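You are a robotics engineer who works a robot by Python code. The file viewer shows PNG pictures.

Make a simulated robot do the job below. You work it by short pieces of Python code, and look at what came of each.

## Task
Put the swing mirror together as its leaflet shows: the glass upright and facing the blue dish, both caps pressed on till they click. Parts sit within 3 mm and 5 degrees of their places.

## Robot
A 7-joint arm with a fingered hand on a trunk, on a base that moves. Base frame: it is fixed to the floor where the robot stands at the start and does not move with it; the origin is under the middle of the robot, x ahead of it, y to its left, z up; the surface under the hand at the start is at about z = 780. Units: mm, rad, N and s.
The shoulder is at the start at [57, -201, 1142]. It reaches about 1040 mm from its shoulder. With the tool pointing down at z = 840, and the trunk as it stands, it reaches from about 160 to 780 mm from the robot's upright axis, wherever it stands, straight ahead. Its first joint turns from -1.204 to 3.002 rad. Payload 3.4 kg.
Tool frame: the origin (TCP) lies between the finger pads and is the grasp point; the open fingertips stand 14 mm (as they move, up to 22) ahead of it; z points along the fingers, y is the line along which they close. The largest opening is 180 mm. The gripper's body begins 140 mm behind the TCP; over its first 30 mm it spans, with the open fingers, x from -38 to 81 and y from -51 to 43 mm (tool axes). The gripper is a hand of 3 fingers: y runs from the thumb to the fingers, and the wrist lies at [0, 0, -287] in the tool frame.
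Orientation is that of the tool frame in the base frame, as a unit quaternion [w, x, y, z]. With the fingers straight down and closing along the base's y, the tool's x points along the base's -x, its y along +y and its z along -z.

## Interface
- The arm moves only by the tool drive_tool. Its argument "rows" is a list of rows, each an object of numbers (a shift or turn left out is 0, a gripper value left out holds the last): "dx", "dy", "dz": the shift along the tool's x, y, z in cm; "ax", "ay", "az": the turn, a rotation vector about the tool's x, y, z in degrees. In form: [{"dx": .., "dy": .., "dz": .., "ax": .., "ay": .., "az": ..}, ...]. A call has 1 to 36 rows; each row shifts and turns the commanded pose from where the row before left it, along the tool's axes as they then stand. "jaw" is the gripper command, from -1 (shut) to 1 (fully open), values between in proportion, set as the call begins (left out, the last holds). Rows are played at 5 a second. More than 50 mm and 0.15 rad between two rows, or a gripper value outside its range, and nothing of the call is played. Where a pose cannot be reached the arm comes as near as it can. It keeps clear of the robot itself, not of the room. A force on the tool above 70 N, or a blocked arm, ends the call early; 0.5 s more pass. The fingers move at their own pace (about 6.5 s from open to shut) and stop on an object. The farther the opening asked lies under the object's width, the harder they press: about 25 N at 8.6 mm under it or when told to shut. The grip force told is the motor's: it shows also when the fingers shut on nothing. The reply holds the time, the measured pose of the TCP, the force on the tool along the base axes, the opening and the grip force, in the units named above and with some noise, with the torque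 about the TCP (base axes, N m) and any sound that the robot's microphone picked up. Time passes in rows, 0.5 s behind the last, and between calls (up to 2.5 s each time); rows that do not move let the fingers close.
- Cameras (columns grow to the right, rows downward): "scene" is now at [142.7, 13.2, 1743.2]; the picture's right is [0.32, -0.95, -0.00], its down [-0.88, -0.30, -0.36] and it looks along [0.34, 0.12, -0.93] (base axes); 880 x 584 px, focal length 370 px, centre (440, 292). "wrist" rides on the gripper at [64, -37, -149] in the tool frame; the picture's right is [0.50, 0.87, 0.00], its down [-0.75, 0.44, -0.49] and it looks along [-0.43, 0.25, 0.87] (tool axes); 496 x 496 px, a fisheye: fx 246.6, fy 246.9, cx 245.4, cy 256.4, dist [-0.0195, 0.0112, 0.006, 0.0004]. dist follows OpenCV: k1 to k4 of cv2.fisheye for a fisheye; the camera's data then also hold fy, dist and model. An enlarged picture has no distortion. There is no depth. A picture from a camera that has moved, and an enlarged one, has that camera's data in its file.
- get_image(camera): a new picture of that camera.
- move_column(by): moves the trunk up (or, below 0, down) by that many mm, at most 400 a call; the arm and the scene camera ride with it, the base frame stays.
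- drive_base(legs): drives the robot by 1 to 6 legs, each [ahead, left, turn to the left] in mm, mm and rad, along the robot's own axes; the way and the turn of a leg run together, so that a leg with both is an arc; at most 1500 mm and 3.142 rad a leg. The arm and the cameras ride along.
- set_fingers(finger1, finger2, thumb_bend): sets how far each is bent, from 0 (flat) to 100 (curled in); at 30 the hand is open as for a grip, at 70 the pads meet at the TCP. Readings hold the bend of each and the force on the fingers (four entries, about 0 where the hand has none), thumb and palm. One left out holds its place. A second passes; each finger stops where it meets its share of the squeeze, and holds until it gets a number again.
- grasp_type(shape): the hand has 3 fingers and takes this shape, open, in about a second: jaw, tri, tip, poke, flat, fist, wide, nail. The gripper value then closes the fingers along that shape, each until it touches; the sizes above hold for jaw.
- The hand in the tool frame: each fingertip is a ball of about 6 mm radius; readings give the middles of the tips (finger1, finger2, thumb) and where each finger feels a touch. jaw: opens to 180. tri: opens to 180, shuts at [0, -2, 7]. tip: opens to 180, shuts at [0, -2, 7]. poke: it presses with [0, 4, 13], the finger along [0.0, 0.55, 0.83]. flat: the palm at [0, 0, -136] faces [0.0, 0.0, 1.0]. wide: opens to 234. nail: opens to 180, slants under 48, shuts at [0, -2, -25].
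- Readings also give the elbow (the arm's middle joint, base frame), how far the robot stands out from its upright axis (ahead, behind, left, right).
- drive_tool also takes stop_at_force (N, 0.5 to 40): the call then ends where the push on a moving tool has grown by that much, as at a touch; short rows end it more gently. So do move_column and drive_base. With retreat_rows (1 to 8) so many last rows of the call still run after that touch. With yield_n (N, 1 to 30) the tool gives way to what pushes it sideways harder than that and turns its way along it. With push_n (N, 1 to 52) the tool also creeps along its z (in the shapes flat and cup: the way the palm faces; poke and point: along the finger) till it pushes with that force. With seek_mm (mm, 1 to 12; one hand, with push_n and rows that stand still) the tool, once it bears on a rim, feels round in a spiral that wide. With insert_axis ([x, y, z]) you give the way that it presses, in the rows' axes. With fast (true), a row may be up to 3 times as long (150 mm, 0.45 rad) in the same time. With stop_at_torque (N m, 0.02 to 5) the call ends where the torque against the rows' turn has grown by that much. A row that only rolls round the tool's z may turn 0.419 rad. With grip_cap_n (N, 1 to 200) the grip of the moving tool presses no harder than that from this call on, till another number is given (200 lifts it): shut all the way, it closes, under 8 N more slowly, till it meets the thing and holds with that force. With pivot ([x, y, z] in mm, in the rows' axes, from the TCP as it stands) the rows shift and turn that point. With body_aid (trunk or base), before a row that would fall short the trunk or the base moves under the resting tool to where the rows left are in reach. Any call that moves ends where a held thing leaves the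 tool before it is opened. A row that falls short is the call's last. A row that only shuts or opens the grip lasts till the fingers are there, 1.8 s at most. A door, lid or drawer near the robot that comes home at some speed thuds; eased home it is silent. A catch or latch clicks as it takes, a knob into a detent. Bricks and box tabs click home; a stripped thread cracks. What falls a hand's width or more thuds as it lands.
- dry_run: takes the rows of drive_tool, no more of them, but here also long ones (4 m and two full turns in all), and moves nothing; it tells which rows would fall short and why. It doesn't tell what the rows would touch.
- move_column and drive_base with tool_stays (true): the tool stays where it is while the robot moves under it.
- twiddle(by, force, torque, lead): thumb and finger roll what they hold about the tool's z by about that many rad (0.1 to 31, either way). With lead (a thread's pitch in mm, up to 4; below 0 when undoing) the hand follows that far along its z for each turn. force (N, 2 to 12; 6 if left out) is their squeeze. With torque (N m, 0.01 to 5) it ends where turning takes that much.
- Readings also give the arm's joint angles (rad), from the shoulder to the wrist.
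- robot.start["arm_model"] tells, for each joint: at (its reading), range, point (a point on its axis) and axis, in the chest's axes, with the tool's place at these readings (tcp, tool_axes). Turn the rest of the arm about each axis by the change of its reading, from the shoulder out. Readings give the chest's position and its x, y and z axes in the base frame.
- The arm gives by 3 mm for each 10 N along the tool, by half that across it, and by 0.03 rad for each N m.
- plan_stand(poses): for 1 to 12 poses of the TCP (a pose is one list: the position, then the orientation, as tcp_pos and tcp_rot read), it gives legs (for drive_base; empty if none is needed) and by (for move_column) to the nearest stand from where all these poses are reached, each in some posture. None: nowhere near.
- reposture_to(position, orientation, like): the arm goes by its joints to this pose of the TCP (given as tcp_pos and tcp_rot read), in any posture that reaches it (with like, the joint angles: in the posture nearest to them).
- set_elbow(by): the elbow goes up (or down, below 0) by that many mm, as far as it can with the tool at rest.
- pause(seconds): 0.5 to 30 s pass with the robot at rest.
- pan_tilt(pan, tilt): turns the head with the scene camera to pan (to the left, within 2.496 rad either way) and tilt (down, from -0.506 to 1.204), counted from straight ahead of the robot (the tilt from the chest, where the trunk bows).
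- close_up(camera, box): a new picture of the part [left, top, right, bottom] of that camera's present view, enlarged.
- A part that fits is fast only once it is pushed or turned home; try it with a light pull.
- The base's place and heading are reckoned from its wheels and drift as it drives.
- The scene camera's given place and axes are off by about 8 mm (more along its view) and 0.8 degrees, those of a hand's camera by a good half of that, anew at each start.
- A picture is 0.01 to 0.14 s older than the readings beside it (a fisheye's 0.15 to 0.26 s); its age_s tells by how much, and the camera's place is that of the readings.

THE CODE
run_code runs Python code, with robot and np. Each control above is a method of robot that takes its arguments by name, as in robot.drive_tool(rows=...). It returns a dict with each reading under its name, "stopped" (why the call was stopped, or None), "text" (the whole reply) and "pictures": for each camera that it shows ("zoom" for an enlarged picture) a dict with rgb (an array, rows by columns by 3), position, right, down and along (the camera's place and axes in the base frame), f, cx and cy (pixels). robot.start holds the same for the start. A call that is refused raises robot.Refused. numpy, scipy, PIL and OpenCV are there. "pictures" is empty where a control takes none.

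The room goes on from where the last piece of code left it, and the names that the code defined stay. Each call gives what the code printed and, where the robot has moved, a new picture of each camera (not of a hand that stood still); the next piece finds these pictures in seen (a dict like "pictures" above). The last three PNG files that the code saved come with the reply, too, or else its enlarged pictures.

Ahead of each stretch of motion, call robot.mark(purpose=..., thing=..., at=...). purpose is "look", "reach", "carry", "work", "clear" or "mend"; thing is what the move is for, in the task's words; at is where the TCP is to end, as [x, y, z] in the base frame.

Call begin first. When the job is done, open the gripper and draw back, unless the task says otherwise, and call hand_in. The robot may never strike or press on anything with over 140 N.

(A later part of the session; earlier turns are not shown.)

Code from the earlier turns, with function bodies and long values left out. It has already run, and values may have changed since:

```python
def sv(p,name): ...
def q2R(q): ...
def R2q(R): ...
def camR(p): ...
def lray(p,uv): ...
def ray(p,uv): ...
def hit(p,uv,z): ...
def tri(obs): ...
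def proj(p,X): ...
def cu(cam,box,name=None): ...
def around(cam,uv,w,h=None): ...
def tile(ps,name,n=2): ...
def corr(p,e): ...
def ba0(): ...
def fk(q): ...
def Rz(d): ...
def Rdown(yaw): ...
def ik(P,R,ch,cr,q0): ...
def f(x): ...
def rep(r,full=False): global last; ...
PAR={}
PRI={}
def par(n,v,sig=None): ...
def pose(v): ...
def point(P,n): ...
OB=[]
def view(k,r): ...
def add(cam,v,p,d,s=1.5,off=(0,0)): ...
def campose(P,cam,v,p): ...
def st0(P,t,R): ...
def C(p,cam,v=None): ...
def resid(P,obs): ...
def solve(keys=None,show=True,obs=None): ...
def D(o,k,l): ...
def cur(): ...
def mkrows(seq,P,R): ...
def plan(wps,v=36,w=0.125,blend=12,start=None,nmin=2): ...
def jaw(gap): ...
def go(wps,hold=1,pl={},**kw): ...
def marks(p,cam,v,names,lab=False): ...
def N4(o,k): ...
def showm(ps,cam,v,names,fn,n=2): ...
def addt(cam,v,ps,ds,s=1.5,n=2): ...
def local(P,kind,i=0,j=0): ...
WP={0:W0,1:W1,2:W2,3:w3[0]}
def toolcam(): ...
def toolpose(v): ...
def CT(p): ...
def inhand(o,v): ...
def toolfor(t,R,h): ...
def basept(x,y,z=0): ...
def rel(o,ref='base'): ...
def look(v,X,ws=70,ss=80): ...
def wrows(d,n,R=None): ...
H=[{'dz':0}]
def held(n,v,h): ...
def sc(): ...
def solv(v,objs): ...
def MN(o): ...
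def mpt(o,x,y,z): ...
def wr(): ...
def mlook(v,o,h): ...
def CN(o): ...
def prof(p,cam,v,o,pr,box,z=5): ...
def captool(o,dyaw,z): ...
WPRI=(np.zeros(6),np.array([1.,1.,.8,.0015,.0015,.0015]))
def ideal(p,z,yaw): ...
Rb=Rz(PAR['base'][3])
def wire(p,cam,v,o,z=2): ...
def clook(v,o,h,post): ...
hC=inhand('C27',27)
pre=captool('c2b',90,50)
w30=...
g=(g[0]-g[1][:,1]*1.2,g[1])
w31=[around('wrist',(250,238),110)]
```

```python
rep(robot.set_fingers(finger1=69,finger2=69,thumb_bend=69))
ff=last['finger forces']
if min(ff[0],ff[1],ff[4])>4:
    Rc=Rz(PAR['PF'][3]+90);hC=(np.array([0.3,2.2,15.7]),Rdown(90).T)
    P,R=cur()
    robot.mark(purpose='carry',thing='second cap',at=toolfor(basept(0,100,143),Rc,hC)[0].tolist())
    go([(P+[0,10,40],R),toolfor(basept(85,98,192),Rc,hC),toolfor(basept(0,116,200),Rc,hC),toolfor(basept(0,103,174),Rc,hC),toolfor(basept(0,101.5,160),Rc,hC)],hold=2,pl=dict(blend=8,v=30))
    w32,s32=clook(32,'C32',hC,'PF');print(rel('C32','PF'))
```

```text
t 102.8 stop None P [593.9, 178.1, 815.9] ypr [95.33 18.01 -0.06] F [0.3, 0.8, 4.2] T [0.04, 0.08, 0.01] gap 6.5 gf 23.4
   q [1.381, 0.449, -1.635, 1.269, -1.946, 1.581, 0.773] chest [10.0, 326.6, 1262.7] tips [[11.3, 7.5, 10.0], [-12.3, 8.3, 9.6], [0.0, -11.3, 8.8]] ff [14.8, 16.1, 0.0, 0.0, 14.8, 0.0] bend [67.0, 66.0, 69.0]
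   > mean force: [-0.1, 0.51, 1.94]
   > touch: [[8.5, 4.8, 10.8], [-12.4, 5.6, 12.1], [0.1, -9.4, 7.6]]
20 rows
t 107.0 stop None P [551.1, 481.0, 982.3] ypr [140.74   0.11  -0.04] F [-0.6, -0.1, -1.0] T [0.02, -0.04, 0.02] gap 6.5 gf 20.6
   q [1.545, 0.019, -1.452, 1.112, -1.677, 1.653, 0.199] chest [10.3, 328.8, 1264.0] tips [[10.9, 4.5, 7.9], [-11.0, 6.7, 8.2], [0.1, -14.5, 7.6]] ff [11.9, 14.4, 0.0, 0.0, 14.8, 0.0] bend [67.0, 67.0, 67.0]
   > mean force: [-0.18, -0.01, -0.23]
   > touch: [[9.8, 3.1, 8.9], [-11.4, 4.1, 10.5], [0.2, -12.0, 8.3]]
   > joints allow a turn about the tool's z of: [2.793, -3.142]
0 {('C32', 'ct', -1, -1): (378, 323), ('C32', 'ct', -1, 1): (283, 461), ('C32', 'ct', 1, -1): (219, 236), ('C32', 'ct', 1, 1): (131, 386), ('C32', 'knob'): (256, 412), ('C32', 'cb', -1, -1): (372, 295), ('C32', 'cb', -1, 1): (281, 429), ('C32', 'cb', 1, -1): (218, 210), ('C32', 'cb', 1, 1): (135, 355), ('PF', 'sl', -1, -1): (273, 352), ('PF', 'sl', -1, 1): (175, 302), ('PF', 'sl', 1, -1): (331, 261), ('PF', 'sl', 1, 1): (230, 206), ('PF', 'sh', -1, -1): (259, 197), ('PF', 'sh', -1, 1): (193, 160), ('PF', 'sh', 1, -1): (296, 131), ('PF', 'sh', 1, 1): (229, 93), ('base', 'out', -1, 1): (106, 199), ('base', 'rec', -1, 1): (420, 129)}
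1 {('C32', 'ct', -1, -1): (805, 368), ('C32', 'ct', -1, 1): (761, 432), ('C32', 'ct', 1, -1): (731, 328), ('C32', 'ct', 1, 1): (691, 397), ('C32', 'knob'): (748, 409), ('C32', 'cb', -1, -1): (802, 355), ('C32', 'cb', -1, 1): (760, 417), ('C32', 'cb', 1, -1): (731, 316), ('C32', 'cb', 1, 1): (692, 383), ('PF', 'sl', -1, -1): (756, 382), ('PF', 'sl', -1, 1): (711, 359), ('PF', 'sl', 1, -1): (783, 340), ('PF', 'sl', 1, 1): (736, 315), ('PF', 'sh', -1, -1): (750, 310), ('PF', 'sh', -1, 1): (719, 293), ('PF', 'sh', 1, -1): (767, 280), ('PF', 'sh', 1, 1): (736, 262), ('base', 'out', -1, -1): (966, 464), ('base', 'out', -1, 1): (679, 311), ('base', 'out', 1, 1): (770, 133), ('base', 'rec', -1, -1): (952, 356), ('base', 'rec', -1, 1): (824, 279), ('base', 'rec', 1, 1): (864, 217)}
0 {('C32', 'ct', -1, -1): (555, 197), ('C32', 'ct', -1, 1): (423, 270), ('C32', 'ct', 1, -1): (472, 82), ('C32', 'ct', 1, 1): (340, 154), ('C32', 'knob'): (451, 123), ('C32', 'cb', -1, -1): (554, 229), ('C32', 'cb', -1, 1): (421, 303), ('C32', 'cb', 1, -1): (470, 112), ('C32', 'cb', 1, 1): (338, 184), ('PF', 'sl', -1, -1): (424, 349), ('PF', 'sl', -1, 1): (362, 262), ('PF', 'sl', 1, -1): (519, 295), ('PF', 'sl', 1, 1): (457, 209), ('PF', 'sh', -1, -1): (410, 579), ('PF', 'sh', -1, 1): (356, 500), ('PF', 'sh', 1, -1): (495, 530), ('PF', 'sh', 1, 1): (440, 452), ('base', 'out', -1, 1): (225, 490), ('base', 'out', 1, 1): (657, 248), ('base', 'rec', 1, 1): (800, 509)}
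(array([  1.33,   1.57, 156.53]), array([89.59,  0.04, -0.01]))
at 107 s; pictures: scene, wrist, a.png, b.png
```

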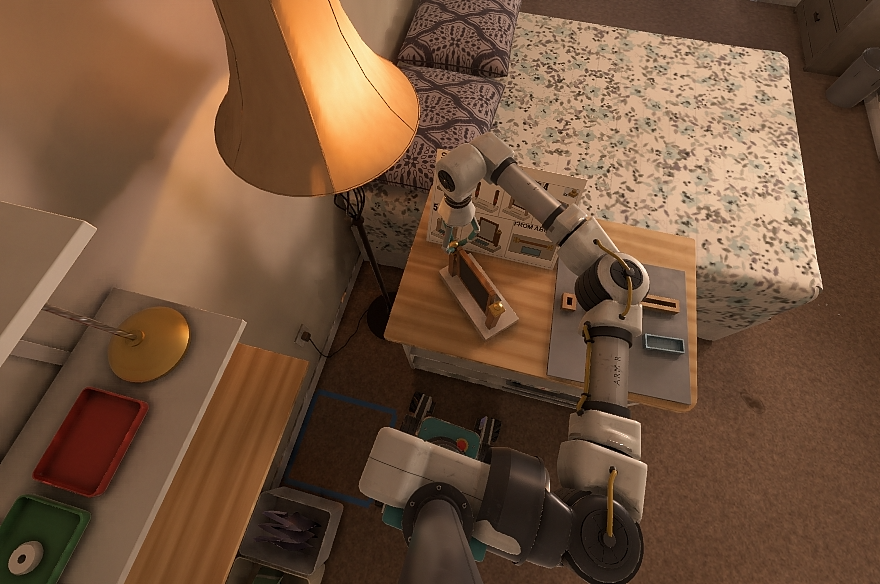

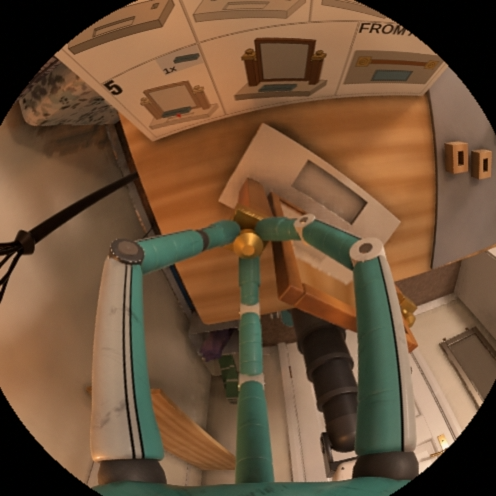

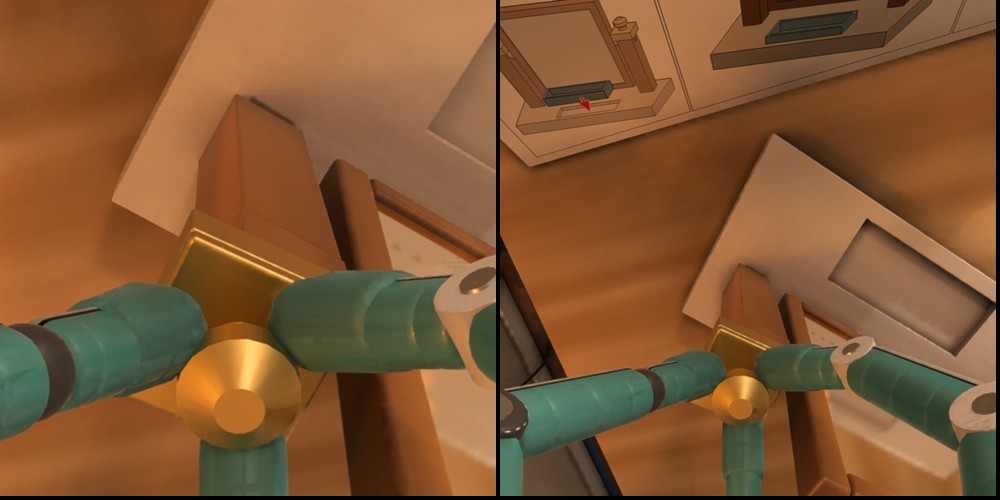

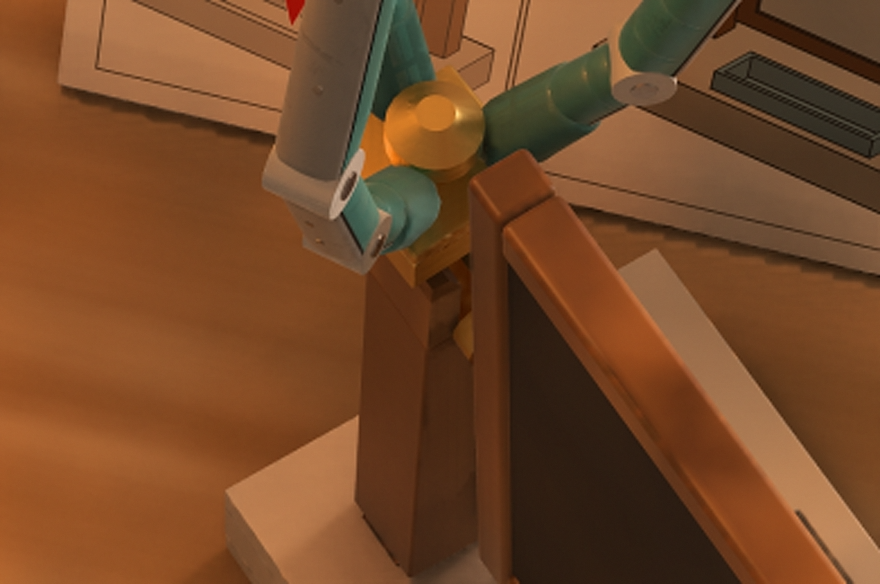

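```python
o='C32';pp='PF32';par(pp,PAR['PF'].copy(),[.5,.5,.4,2,3,3])
addt('w',32,w32,[{(o,'knob'):(239,411),**D(o,'ct',{(1,-1):(194,239)}),**D(o,'cb',{(1,-1):(194,208)}),**D(pp,'sh',{(1,1):(237,94),(1,-1):(302,133),(-1,1):(199,161)}),**D(pp,'sl',{(1,1):(243,204),(1,-1):(343,261)}),**D('base','out',{(-1,1):(111,201)}),**D('base','rec',{(-1,1):(426,129)})},
 {**D('base','out',{(1,1):(773,134)}),**D('base','rec',{(-1,-1):(955,356),(1,1):(866,218)})}]);PRI['w32']=WPRI
add('s',32,s32,{(o,'knob'):(435,113),**D(o,'ct',{(1,-1):(456,69),(-1,1):(414,256)}),**D(o,'cb',{(-1,1):(413,288)}),**D(pp,'sl',{(-1,-1):(427,348)}),**D(pp,'sh',{(-1,-1):(410,579),(-1,1):(355,499)}),**D('base','out',{(-1,1):(225,490),(1,1):(657,248)})})
solv(32,[o,pp]);print(rel(o,'PF'),rel(o,pp),rel(pp,'PF'),inhand(o,32),PAR['w32'])
wz=around('wrist',(248,232),75);sz=around('scene',proj(C(sc(),'s'),mpt('PF',0,0,145)),40)
tile([wire(wz,'w',32,o)],'a.png',1);tile([wire(sz,'s',32,o,1)],'b.png',1)
```

```text
cost 14.1 n 44 bad [('s', 32, ('C32', 'ct', 1, -1), [-4.4, -2.9])]
C32 [551.69 482.35 968.28  53.68  -1.22   0.13] +- [0.27 0.23 0.49 0.46 0.69 0.48]
PF32 [548.22 477.5  811.15 -40.04   0.15   0.27] +- [0.24 0.24 0.34 0.52 0.14 0.14]
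(array([  0.29,   5.63, 157.08]), array([92.54, -0.64,  0.93])) (array([ -1.24,   6.26, 157.11]), array([93.73, -1.13,  0.77])) (array([-0.  , -0.14, -0.05]), array([-1.18,  0.51,  0.19])) (array([-0.43, -0.54, 15.02]), array([[-0.05, -1.  , -0.01],
       [-1.  ,  0.05,  0.02],
       [-0.01,  0.01, -1.  ]])) [-0.94 -0.4  -0.07 -0.   -0.   -0.  ]
at 107 s; pictures: a.png, b.png
```

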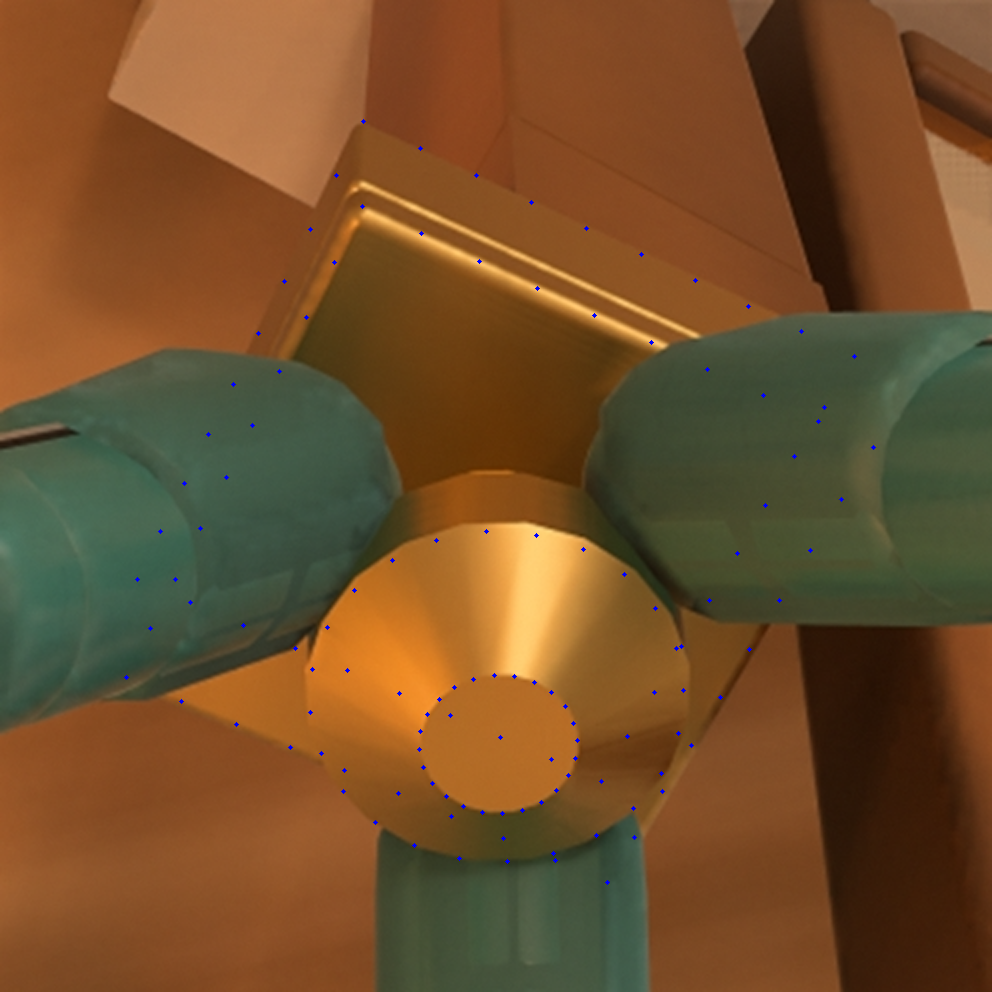

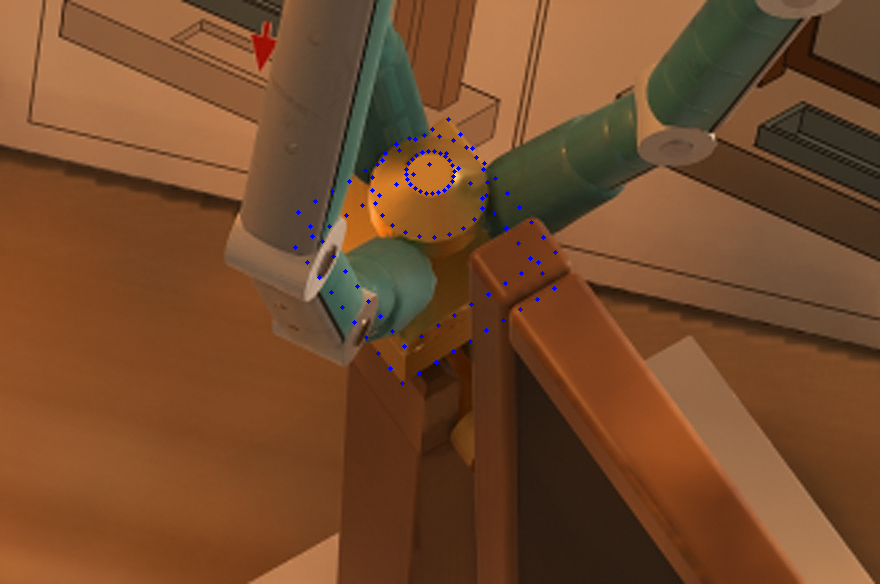

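```python
hC=inhand('C32',32);Rc=Rz(-39.8+90)
rep(robot.drive_tool(rows=plan([toolfor(mpt('PF32',0,0,157),Rc,hC)],start=toolpose(32),v=5,nmin=3)+H*2))
w33,s33=clook(33,'C33',hC,'PF32');print(rel('C33','PF32'))
```

```text
t 108.6 stop None P [550.5, 475.5, 981.7] ypr [137.65  -0.59   1.33] F [0.2, 0.3, -0.9] T [0.0, -0.03, 0.0] gap 7.2 gf 16.6
   q [1.541, 0.026, -1.45, 1.107, -1.663, 1.669, 0.243] chest [10.3, 328.7, 1264.0] tips [[12.5, 3.7, 7.4], [-11.0, 6.7, 8.2], [-0.3, -15.7, 6.7]] ff [8.2, 13.1, 0.0, 0.1, 12.3, 0.0] bend [67.0, 67.0, 66.0]
   > mean force: [-0.02, -0.15, -0.45]
   > touch: [[9.4, 1.8, 7.9], [-11.7, 2.9, 10.0], [0.8, -12.5, 8.8]]
   > joints allow a turn about the tool's z of: [2.793, -3.142]
0 {('C33', 'ct', -1, -1): (361, 315), ('C33', 'ct', -1, 1): (274, 457), ('C33', 'ct', 1, -1): (194, 236), ('C33', 'ct', 1, 1): (117, 390), ('C33', 'knob'): (239, 412), ('C33', 'cb', -1, -1): (355, 285), ('C33', 'cb', -1, 1): (272, 424), ('C33', 'cb', 1, -1): (195, 208), ('C33', 'cb', 1, 1): (121, 358), ('PF32', 'sl', -1, -1): (248, 347), ('PF32', 'sl', -1, 1): (147, 300), ('PF32', 'sl', 1, -1): (302, 253), ('PF32', 'sl', 1, 1): (197, 202), ('PF32', 'sh', -1, -1): (235, 187), ('PF32', 'sh', -1, 1): (168, 153), ('PF32', 'sh', 1, -1): (271, 119), ('PF32', 'sh', 1, 1): (201, 83), ('base', 'out', -1, 1): (83, 197), ('base', 'rec', -1, 1): (395, 109)}
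1 {('C33', 'ct', -1, -1): (797, 365), ('C33', 'ct', -1, 1): (757, 430), ('C33', 'ct', 1, -1): (720, 328), ('C33', 'ct', 1, 1): (684, 399), ('C33', 'knob'): (740, 409), ('C33', 'cb', -1, -1): (794, 351), ('C33', 'cb', -1, 1): (756, 415), ('C33', 'cb', 1, -1): (720, 316), ('C33', 'cb', 1, 1): (686, 384), ('PF32', 'sl', -1, -1): (745, 379), ('PF32', 'sl', -1, 1): (698, 358), ('PF32', 'sl', 1, -1): (770, 336), ('PF32', 'sl', 1, 1): (721, 312), ('PF32', 'sh', -1, -1): (739, 306), ('PF32', 'sh', -1, 1): (708, 290), ('PF32', 'sh', 1, -1): (755, 275), ('PF32', 'sh', 1, 1): (723, 258), ('base', 'out', -1, -1): (968, 449), ('base', 'out', -1, 1): (669, 310), ('base', 'out', 1, 1): (748, 124), ('base', 'rec', -1, -1): (948, 341), ('base', 'rec', -1, 1): (812, 270), ('base', 'rec', 1, -1): (990, 285), ('base', 'rec', 1, 1): (849, 204)}
0 {('C33', 'ct', -1, -1): (568, 206), ('C33', 'ct', -1, 1): (436, 279), ('C33', 'ct', 1, -1): (484, 91), ('C33', 'ct', 1, 1): (353, 162), ('C33', 'knob'): (464, 132), ('C33', 'cb', -1, -1): (567, 238), ('C33', 'cb', -1, 1): (434, 311), ('C33', 'cb', 1, -1): (482, 121), ('C33', 'cb', 1, 1): (350, 193), ('PF32', 'sl', -1, -1): (423, 348), ('PF32', 'sl', -1, 1): (363, 260), ('PF32', 'sl', 1, -1): (520, 296), ('PF32', 'sl', 1, 1): (459, 209), ('PF32', 'sh', -1, -1): (405, 579), ('PF32', 'sh', -1, 1): (352, 499), ('PF32', 'sh', 1, -1): (490, 532), ('PF32', 'sh', 1, 1): (437, 453), ('base', 'out', -1, 1): (221, 490), ('base', 'out', 1, 1): (652, 247), ('base', 'rec', 1, 1): (795, 509)}
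(array([  2.15,  -0.83, 155.55]), array([90.73, -0.42, -0.4 ]))
at 109 s; pictures: scene, wrist, a.png, b.png
```

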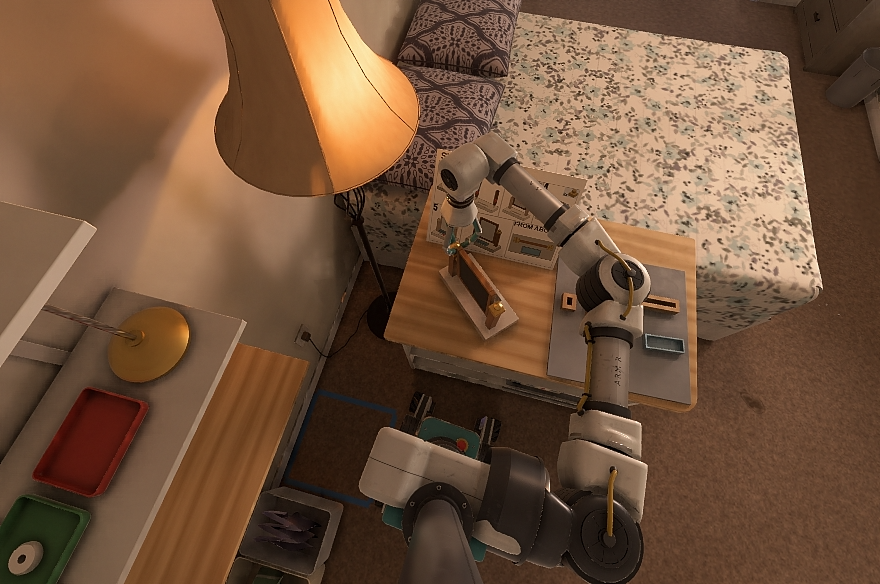

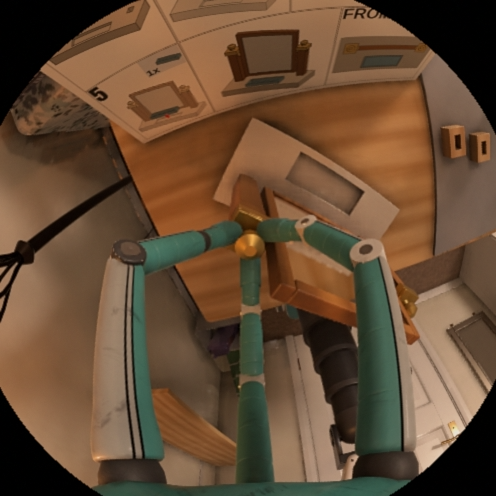

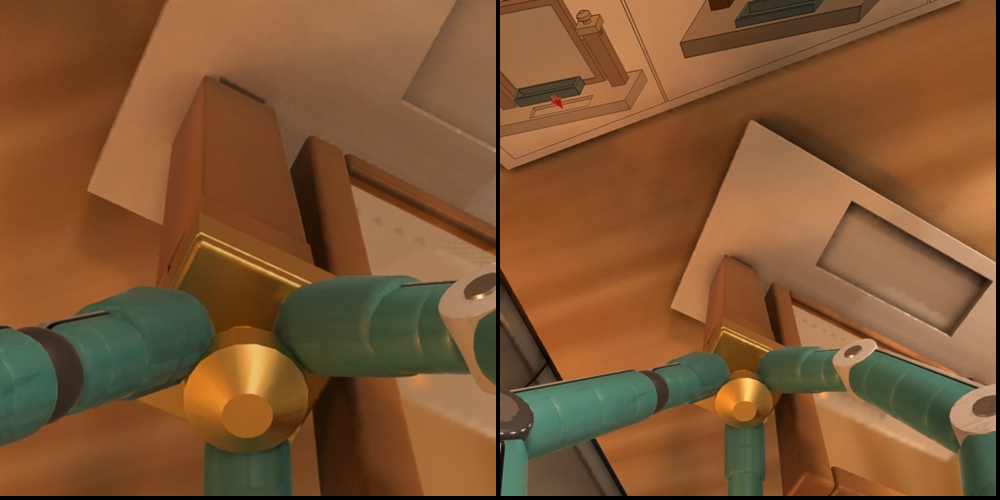

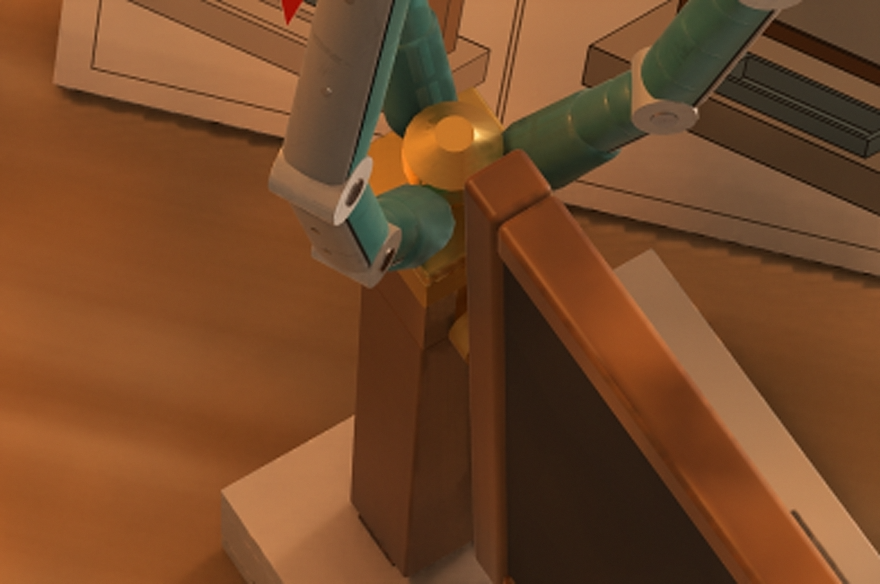

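```python
w33,s33=clook(33,'C33',hC,'PF32');print(w33[0]['age_s'],s33['age_s'])
```

```text
0 {('C33', 'ct', -1, -1): (361, 315), ('C33', 'ct', -1, 1): (274, 457), ('C33', 'ct', 1, -1): (194, 236), ('C33', 'ct', 1, 1): (117, 390), ('C33', 'knob'): (239, 412), ('C33', 'cb', -1, -1): (355, 285), ('C33', 'cb', -1, 1): (272, 424), ('C33', 'cb', 1, -1): (195, 208), ('C33', 'cb', 1, 1): (121, 358), ('PF32', 'sl', -1, -1): (248, 347), ('PF32', 'sl', -1, 1): (147, 300), ('PF32', 'sl', 1, -1): (302, 253), ('PF32', 'sl', 1, 1): (197, 202), ('PF32', 'sh', -1, -1): (235, 187), ('PF32', 'sh', -1, 1): (168, 153), ('PF32', 'sh', 1, -1): (271, 119), ('PF32', 'sh', 1, 1): (201, 83), ('base', 'out', -1, 1): (83, 197), ('base', 'rec', -1, 1): (395, 109)}
1 {('C33', 'ct', -1, -1): (797, 365), ('C33', 'ct', -1, 1): (757, 430), ('C33', 'ct', 1, -1): (720, 328), ('C33', 'ct', 1, 1): (684, 399), ('C33', 'knob'): (740, 409), ('C33', 'cb', -1, -1): (794, 351), ('C33', 'cb', -1, 1): (756, 415), ('C33', 'cb', 1, -1): (720, 316), ('C33', 'cb', 1, 1): (686, 384), ('PF32', 'sl', -1, -1): (745, 379), ('PF32', 'sl', -1, 1): (698, 358), ('PF32', 'sl', 1, -1): (770, 336), ('PF32', 'sl', 1, 1): (721, 312), ('PF32', 'sh', -1, -1): (739, 306), ('PF32', 'sh', -1, 1): (708, 290), ('PF32', 'sh', 1, -1): (755, 275), ('PF32', 'sh', 1, 1): (723, 258), ('base', 'out', -1, -1): (968, 449), ('base', 'out', -1, 1): (669, 310), ('base', 'out', 1, 1): (748, 124), ('base', 'rec', -1, -1): (948, 341), ('base', 'rec', -1, 1): (812, 270), ('base', 'rec', 1, -1): (990, 285), ('base', 'rec', 1, 1): (849, 204)}
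0 {('C33', 'ct', -1, -1): (568, 206), ('C33', 'ct', -1, 1): (436, 279), ('C33', 'ct', 1, -1): (484, 91), ('C33', 'ct', 1, 1): (353, 162), ('C33', 'knob'): (464, 132), ('C33', 'cb', -1, -1): (567, 238), ('C33', 'cb', -1, 1): (434, 311), ('C33', 'cb', 1, -1): (482, 121), ('C33', 'cb', 1, 1): (350, 193), ('PF32', 'sl', -1, -1): (423, 348), ('PF32', 'sl', -1, 1): (363, 260), ('PF32', 'sl', 1, -1): (520, 296), ('PF32', 'sl', 1, 1): (459, 209), ('PF32', 'sh', -1, -1): (405, 579), ('PF32', 'sh', -1, 1): (352, 499), ('PF32', 'sh', 1, -1): (490, 532), ('PF32', 'sh', 1, 1): (437, 453), ('base', 'out', -1, 1): (221, 490), ('base', 'out', 1, 1): (652, 247), ('base', 'rec', 1, 1): (795, 509)}
0.203 0.046
at 109 s; pictures: a.png, b.png
```

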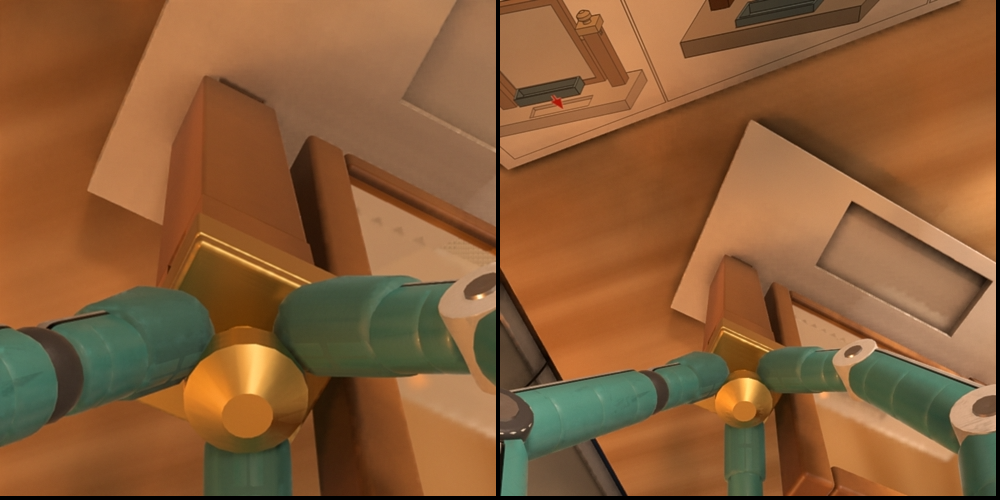

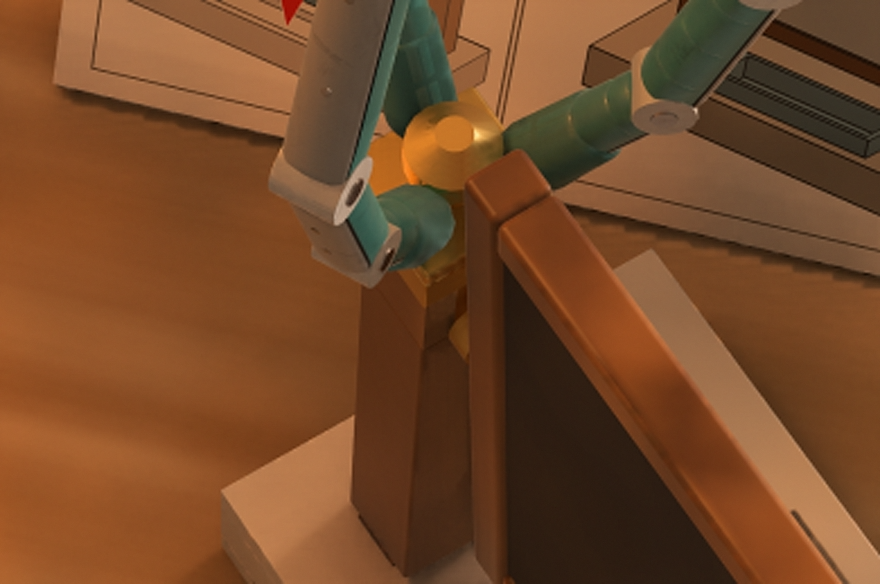

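```python
rep(robot.set_fingers(finger1=67.2,finger2=67.2,thumb_bend=67.2))
w34,s34=clook(34,'C34',hC,'PF32')
```

```text
t 109.6 stop None P [550.5, 475.6, 981.8] ypr [137.69  -0.59   1.33] F [-0.6, 0.2, -0.5] T [0.0, 0.02, -0.03] gap 7.3 gf 16.0
   q [1.541, 0.026, -1.45, 1.107, -1.663, 1.669, 0.243] chest [10.4, 328.7, 1264.0] tips [[11.2, 6.3, 6.4], [-11.8, 7.2, 7.8], [0.1, -12.5, 6.6]] ff [9.3, 11.1, 0.0, 0.0, 11.6, 0.0] bend [67.0, 67.0, 66.0]
   > mean force: [0.12, -0.12, -0.26]
   > touch: [[10.2, 4.6, 7.0], [-11.2, 4.7, 7.9], [1.3, -10.9, 7.0]]
0 {('C34', 'ct', -1, -1): (361, 315), ('C34', 'ct', -1, 1): (274, 457), ('C34', 'ct', 1, -1): (194, 236), ('C34', 'ct', 1, 1): (117, 390), ('C34', 'knob'): (238, 412), ('C34', 'cb', -1, -1): (355, 285), ('C34', 'cb', -1, 1): (272, 424), ('C34', 'cb', 1, -1): (195, 208), ('C34', 'cb', 1, 1): (121, 358), ('PF32', 'sl', -1, -1): (249, 347), ('PF32', 'sl', -1, 1): (147, 300), ('PF32', 'sl', 1, -1): (303, 253), ('PF32', 'sl', 1, 1): (198, 201), ('PF32', 'sh', -1, -1): (236, 186), ('PF32', 'sh', -1, 1): (168, 152), ('PF32', 'sh', 1, -1): (271, 119), ('PF32', 'sh', 1, 1): (202, 83), ('base', 'out', -1, 1): (83, 197), ('base', 'rec', -1, 1): (395, 109)}
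1 {('C34', 'ct', -1, -1): (797, 365), ('C34', 'ct', -1, 1): (757, 430), ('C34', 'ct', 1, -1): (720, 328), ('C34', 'ct', 1, 1): (684, 399), ('C34', 'knob'): (740, 409), ('C34', 'cb', -1, -1): (794, 351), ('C34', 'cb', -1, 1): (756, 415), ('C34', 'cb', 1, -1): (720, 316), ('C34', 'cb', 1, 1): (686, 384), ('PF32', 'sl', -1, -1): (745, 379), ('PF32', 'sl', -1, 1): (698, 358), ('PF32', 'sl', 1, -1): (770, 336), ('PF32', 'sl', 1, 1): (721, 312), ('PF32', 'sh', -1, -1): (739, 306), ('PF32', 'sh', -1, 1): (708, 290), ('PF32', 'sh', 1, -1): (755, 275), ('PF32', 'sh', 1, 1): (723, 258), ('base', 'out', -1, -1): (968, 449), ('base', 'out', -1, 1): (669, 310), ('base', 'out', 1, 1): (749, 124), ('base', 'rec', -1, -1): (948, 341), ('base', 'rec', -1, 1): (812, 270), ('base', 'rec', 1, -1): (990, 285), ('base', 'rec', 1, 1): (849, 204)}
0 {('C34', 'ct', -1, -1): (568, 207), ('C34', 'ct', -1, 1): (436, 280), ('C34', 'ct', 1, -1): (484, 91), ('C34', 'ct', 1, 1): (353, 163), ('C34', 'knob'): (464, 133), ('C34', 'cb', -1, -1): (567, 238), ('C34', 'cb', -1, 1): (434, 312), ('C34', 'cb', 1, -1): (482, 122), ('C34', 'cb', 1, 1): (350, 194), ('PF32', 'sl', -1, -1): (424, 348), ('PF32', 'sl', -1, 1): (364, 261), ('PF32', 'sl', 1, -1): (520, 297), ('PF32', 'sl', 1, 1): (459, 210), ('PF32', 'sh', -1, -1): (405, 579), ('PF32', 'sh', -1, 1): (352, 500), ('PF32', 'sh', 1, -1): (491, 532), ('PF32', 'sh', 1, 1): (437, 454), ('base', 'out', -1, 1): (221, 491), ('base', 'out', 1, 1): (652, 248), ('base', 'rec', 1, 1): (795, 510)}
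at 110 s; pictures: scene, wrist, a.png, b.png
```

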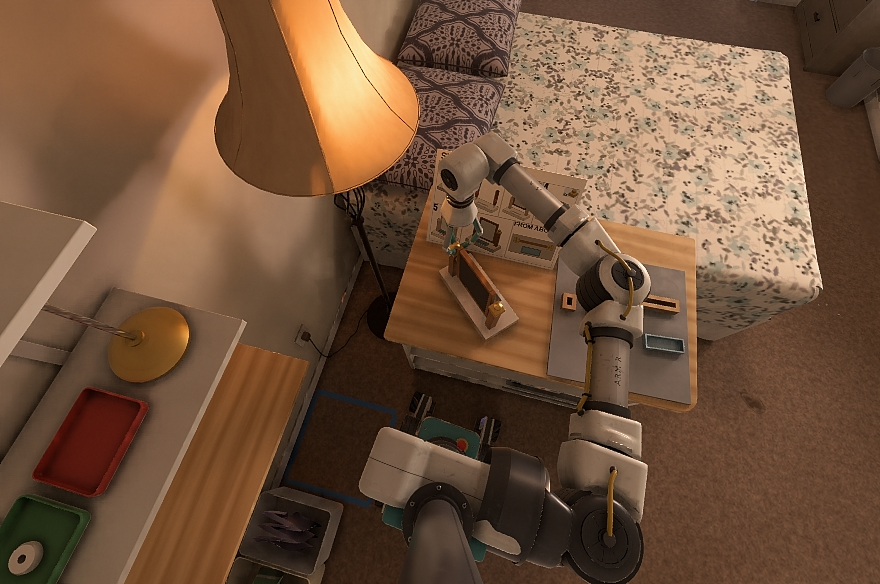

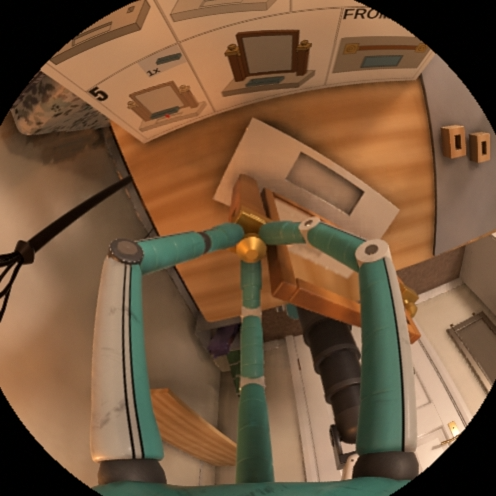

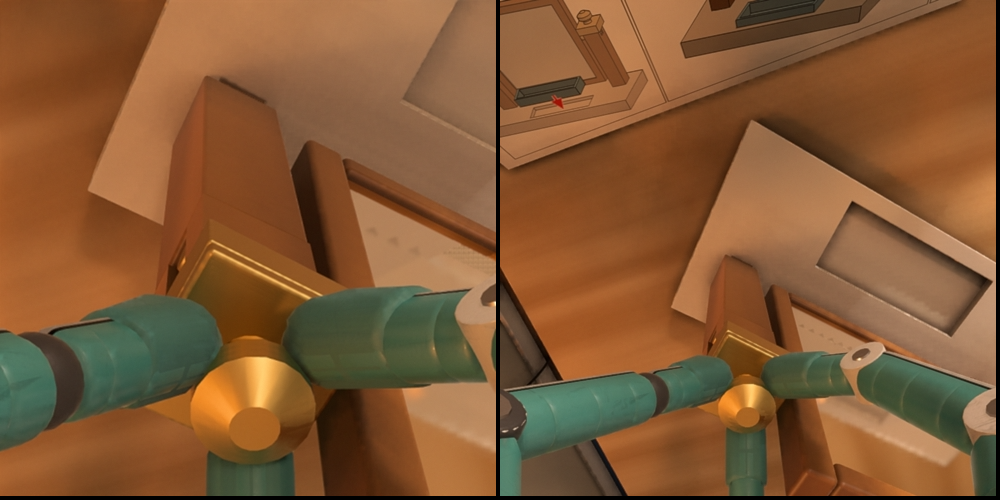

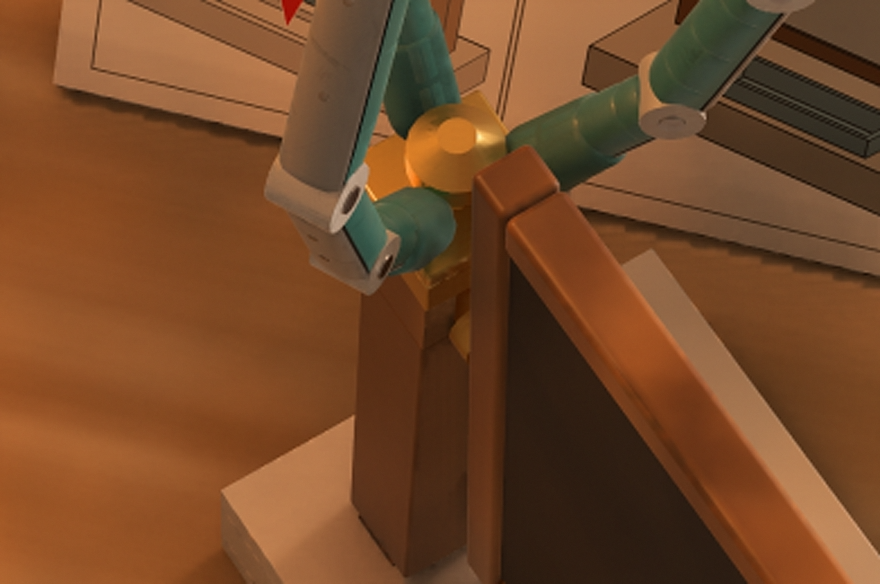

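```python
o='C34';pp='PF32'
addt('w',34,w34,[{(o,'knob'):(255,429),**D(o,'ct',{(1,-1):(213,251)}),**D(o,'cb',{(1,-1):(210,219)}),**D(pp,'sh',{(1,1):(205,74),(1,-1):(275,110),(-1,1):(173,144)}),**D(pp,'sl',{(1,1):(203,195),(1,-1):(309,244),(-1,1):(156,290)}),**D('base','out',{(-1,1):(87,190)}),**D('base','rec',{(-1,1):(401,99)})},
 {**D('base','out',{(1,1):(751,120)}),**D('base','rec',{(-1,-1):(951,337),(1,1):(851,201)})}]);PRI['w34']=WPRI
add('s',34,s34,{(o,'knob'):(458,135),**D(o,'ct',{(1,-1):(479,91),(-1,1):(428,283)}),**D(o,'cb',{(-1,1):(426,314)}),**D(pp,'sl',{(-1,-1):(422,348)}),**D(pp,'sh',{(-1,-1):(405,579),(-1,1):(351,500)}),**D('base','out',{(-1,1):(221,491),(1,1):(652,248)})})
solve([o,pp,'w34','s34','w32','s32','C32'],obs=[x for x in OB if x[1] in(32,34)],show=[o,pp]);print(rel(o,'PF'),rel(o,pp),rel(pp,'PF'),inhand(o,34),PAR['w34'])
wz=around('wrist',(248,232),75);sz=around('scene',proj(C(sc(),'s'),mpt('PF',0,0,145)),40)
tile([wire(wz,'w',34,o)],'a.png',1);tile([wire(sz,'s',34,o,1)],'b.png',1)
```

```text
cost 27.9 n 90 bad [('s', 32, ('C32', 'ct', 1, -1), [-5.0, -3.0])]
C34 [546.67 474.92 970.9   49.47  -0.73  -0.08] +- [0.25 0.2  0.45 0.41 0.62 0.46]
PF32 [548.32 477.56 811.18 -39.58   0.01   0.2 ] +- [0.19 0.18 0.3  0.36 0.1  0.09]
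(array([  1.05,  -3.31, 159.69]), array([88.33, -0.39,  0.46])) (array([  0.04,  -2.67, 159.73]), array([89.06, -0.75,  0.25])) (array([ 0.03, -0.03, -0.03]), array([-0.72,  0.36,  0.22])) (array([-0.36,  2.1 , 11.92]), array([[-0.03, -1.  , -0.02],
       [-1.  ,  0.03,  0.03],
       [-0.03,  0.02, -1.  ]])) [-1.74  1.7  -0.07 -0.    0.    0.  ]
at 110 s; pictures: a.png, b.png
```

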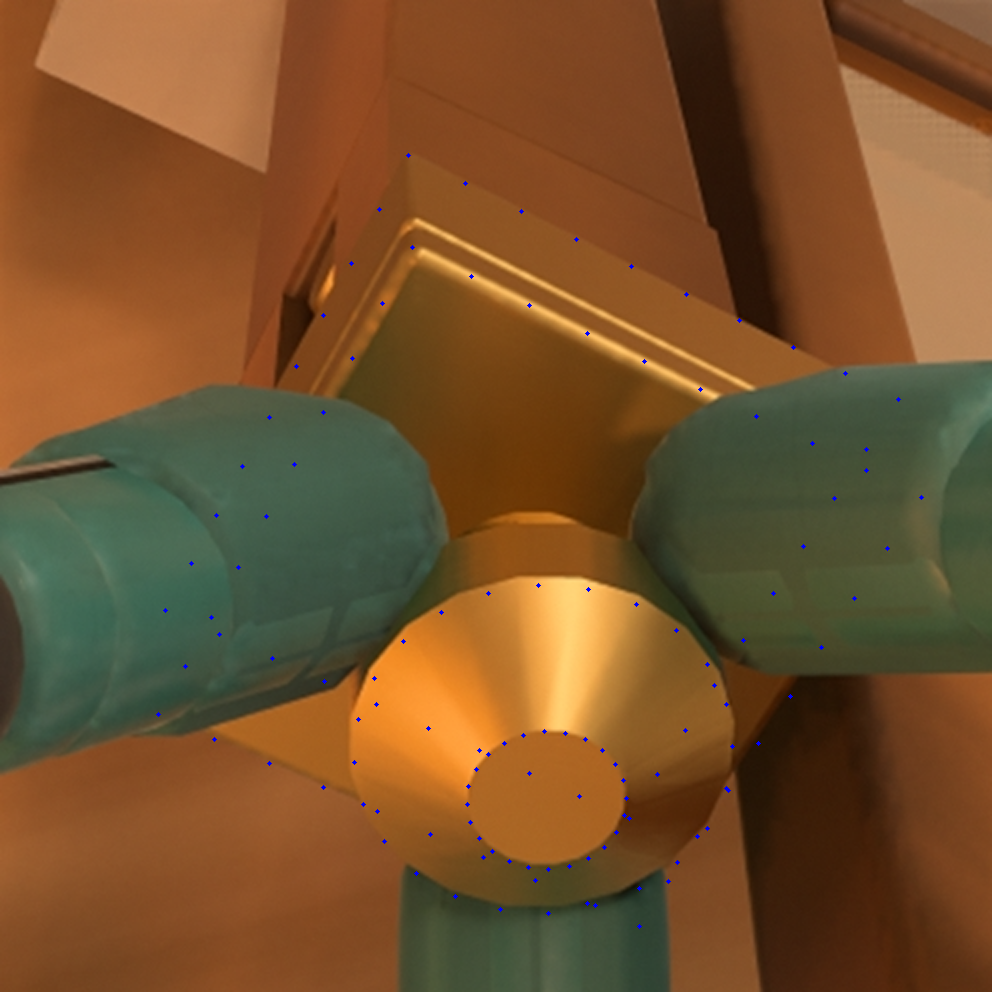

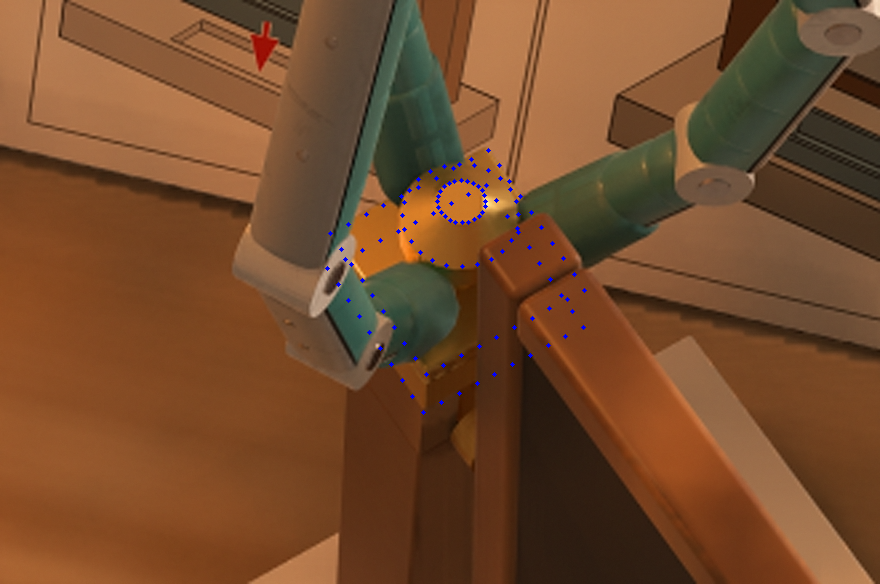

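```python
hC=inhand('C34',34)
rows=[dict(r_,az=-0.25) for r_ in wrows(Rb@[-0.1,2.6,-1.5],2)]+wrows([0,0,-7],6)+wrows([0,0,-10],5)
rep(robot.drive_tool(rows=rows,stop_at_force=3))
w35,s35=clook(35,'C35',hC,'PF32');print(rel('C35','PF32'))
```

```text
t 112.9 stop stopped in row 13: the force on the tool changed by as much as was asked; the commanded pose now lies on the row's line, as far along as the tool got P [549.4, 475.9, 967.6] ypr [138.05  -0.74   1.27] F [0.6, 0.0, -1.6] T [0.04, 0.06, 0.0] gap 7.4 gf 15.0
   q [1.522, 0.021, -1.461, 1.094, -1.672, 1.649, 0.227] chest [10.3, 328.7, 1264.0] tips [[12.3, 4.5, 6.4], [-11.8, 7.2, 7.8], [-0.6, -13.9, 6.5]] ff [8.0, 12.3, 0.0, 0.0, 10.6, 0.0] bend [67.0, 67.0, 65.0]
   > touch: [[9.6, 3.5, 6.1], [-11.4, 5.7, 9.6], [0.0, -10.8, 6.0]]
   > joints allow a turn about the tool's z of: [2.793, -3.142]
   > heard: snap
   > stopped in row 13: the force on the tool changed by as much as was asked; the commanded pose now lies on the row's line, as far along as the tool got
0 {('C35', 'ct', -1, -1): (377, 331), ('C35', 'ct', -1, 1): (285, 471), ('C35', 'ct', 1, -1): (211, 249), ('C35', 'ct', 1, 1): (128, 402), ('C35', 'knob'): (255, 430), ('C35', 'cb', -1, -1): (370, 299), ('C35', 'cb', -1, 1): (282, 436), ('C35', 'cb', 1, -1): (210, 219), ('C35', 'cb', 1, 1): (131, 368), ('PF32', 'sl', -1, -1): (261, 371), ('PF32', 'sl', -1, 1): (153, 322), ('PF32', 'sl', 1, -1): (319, 273), ('PF32', 'sl', 1, 1): (207, 218), ('PF32', 'sh', -1, -1): (244, 193), ('PF32', 'sh', -1, 1): (173, 158), ('PF32', 'sh', 1, -1): (281, 123), ('PF32', 'sh', 1, 1): (209, 85), ('base', 'out', -1, 1): (84, 203), ('base', 'rec', -1, 1): (412, 114)}
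1 {('C35', 'ct', -1, -1): (804, 372), ('C35', 'ct', -1, 1): (762, 436), ('C35', 'ct', 1, -1): (728, 335), ('C35', 'ct', 1, 1): (690, 405), ('C35', 'knob'): (748, 418), ('C35', 'cb', -1, -1): (801, 357), ('C35', 'cb', -1, 1): (760, 420), ('C35', 'cb', 1, -1): (727, 321), ('C35', 'cb', 1, 1): (691, 389), ('PF32', 'sl', -1, -1): (751, 391), ('PF32', 'sl', -1, 1): (701, 368), ('PF32', 'sl', 1, -1): (777, 345), ('PF32', 'sl', 1, 1): (726, 320), ('PF32', 'sh', -1, -1): (743, 309), ('PF32', 'sh', -1, 1): (710, 292), ('PF32', 'sh', 1, -1): (760, 276), ('PF32', 'sh', 1, 1): (726, 259), ('base', 'out', -1, -1): (978, 458), ('base', 'out', -1, 1): (669, 313), ('base', 'out', 1, 1): (755, 119), ('base', 'rec', -1, -1): (960, 347), ('base', 'rec', -1, 1): (820, 272), ('base', 'rec', 1, 1): (860, 204)}
0 {('C35', 'ct', -1, -1): (559, 245), ('C35', 'ct', -1, 1): (427, 316), ('C35', 'ct', 1, -1): (478, 129), ('C35', 'ct', 1, 1): (347, 199), ('C35', 'knob'): (456, 172), ('C35', 'cb', -1, -1): (557, 275), ('C35', 'cb', -1, 1): (425, 347), ('C35', 'cb', 1, -1): (475, 157), ('C35', 'cb', 1, 1): (344, 228), ('PF32', 'sl', -1, -1): (423, 349), ('PF32', 'sl', -1, 1): (363, 261), ('PF32', 'sl', 1, -1): (519, 296), ('PF32', 'sl', 1, 1): (458, 210), ('PF32', 'sh', -1, -1): (406, 578), ('PF32', 'sh', -1, 1): (352, 499), ('PF32', 'sh', 1, -1): (491, 531), ('PF32', 'sh', 1, 1): (437, 453), ('base', 'out', -1, 1): (221, 490), ('base', 'out', 1, 1): (653, 248), ('base', 'rec', 1, 1): (796, 509)}
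(array([  0.18,  -2.18, 144.11]), array([89.54, -0.53,  0.24]))
at 113 s; pictures: scene, wrist, a.png, b.png
```

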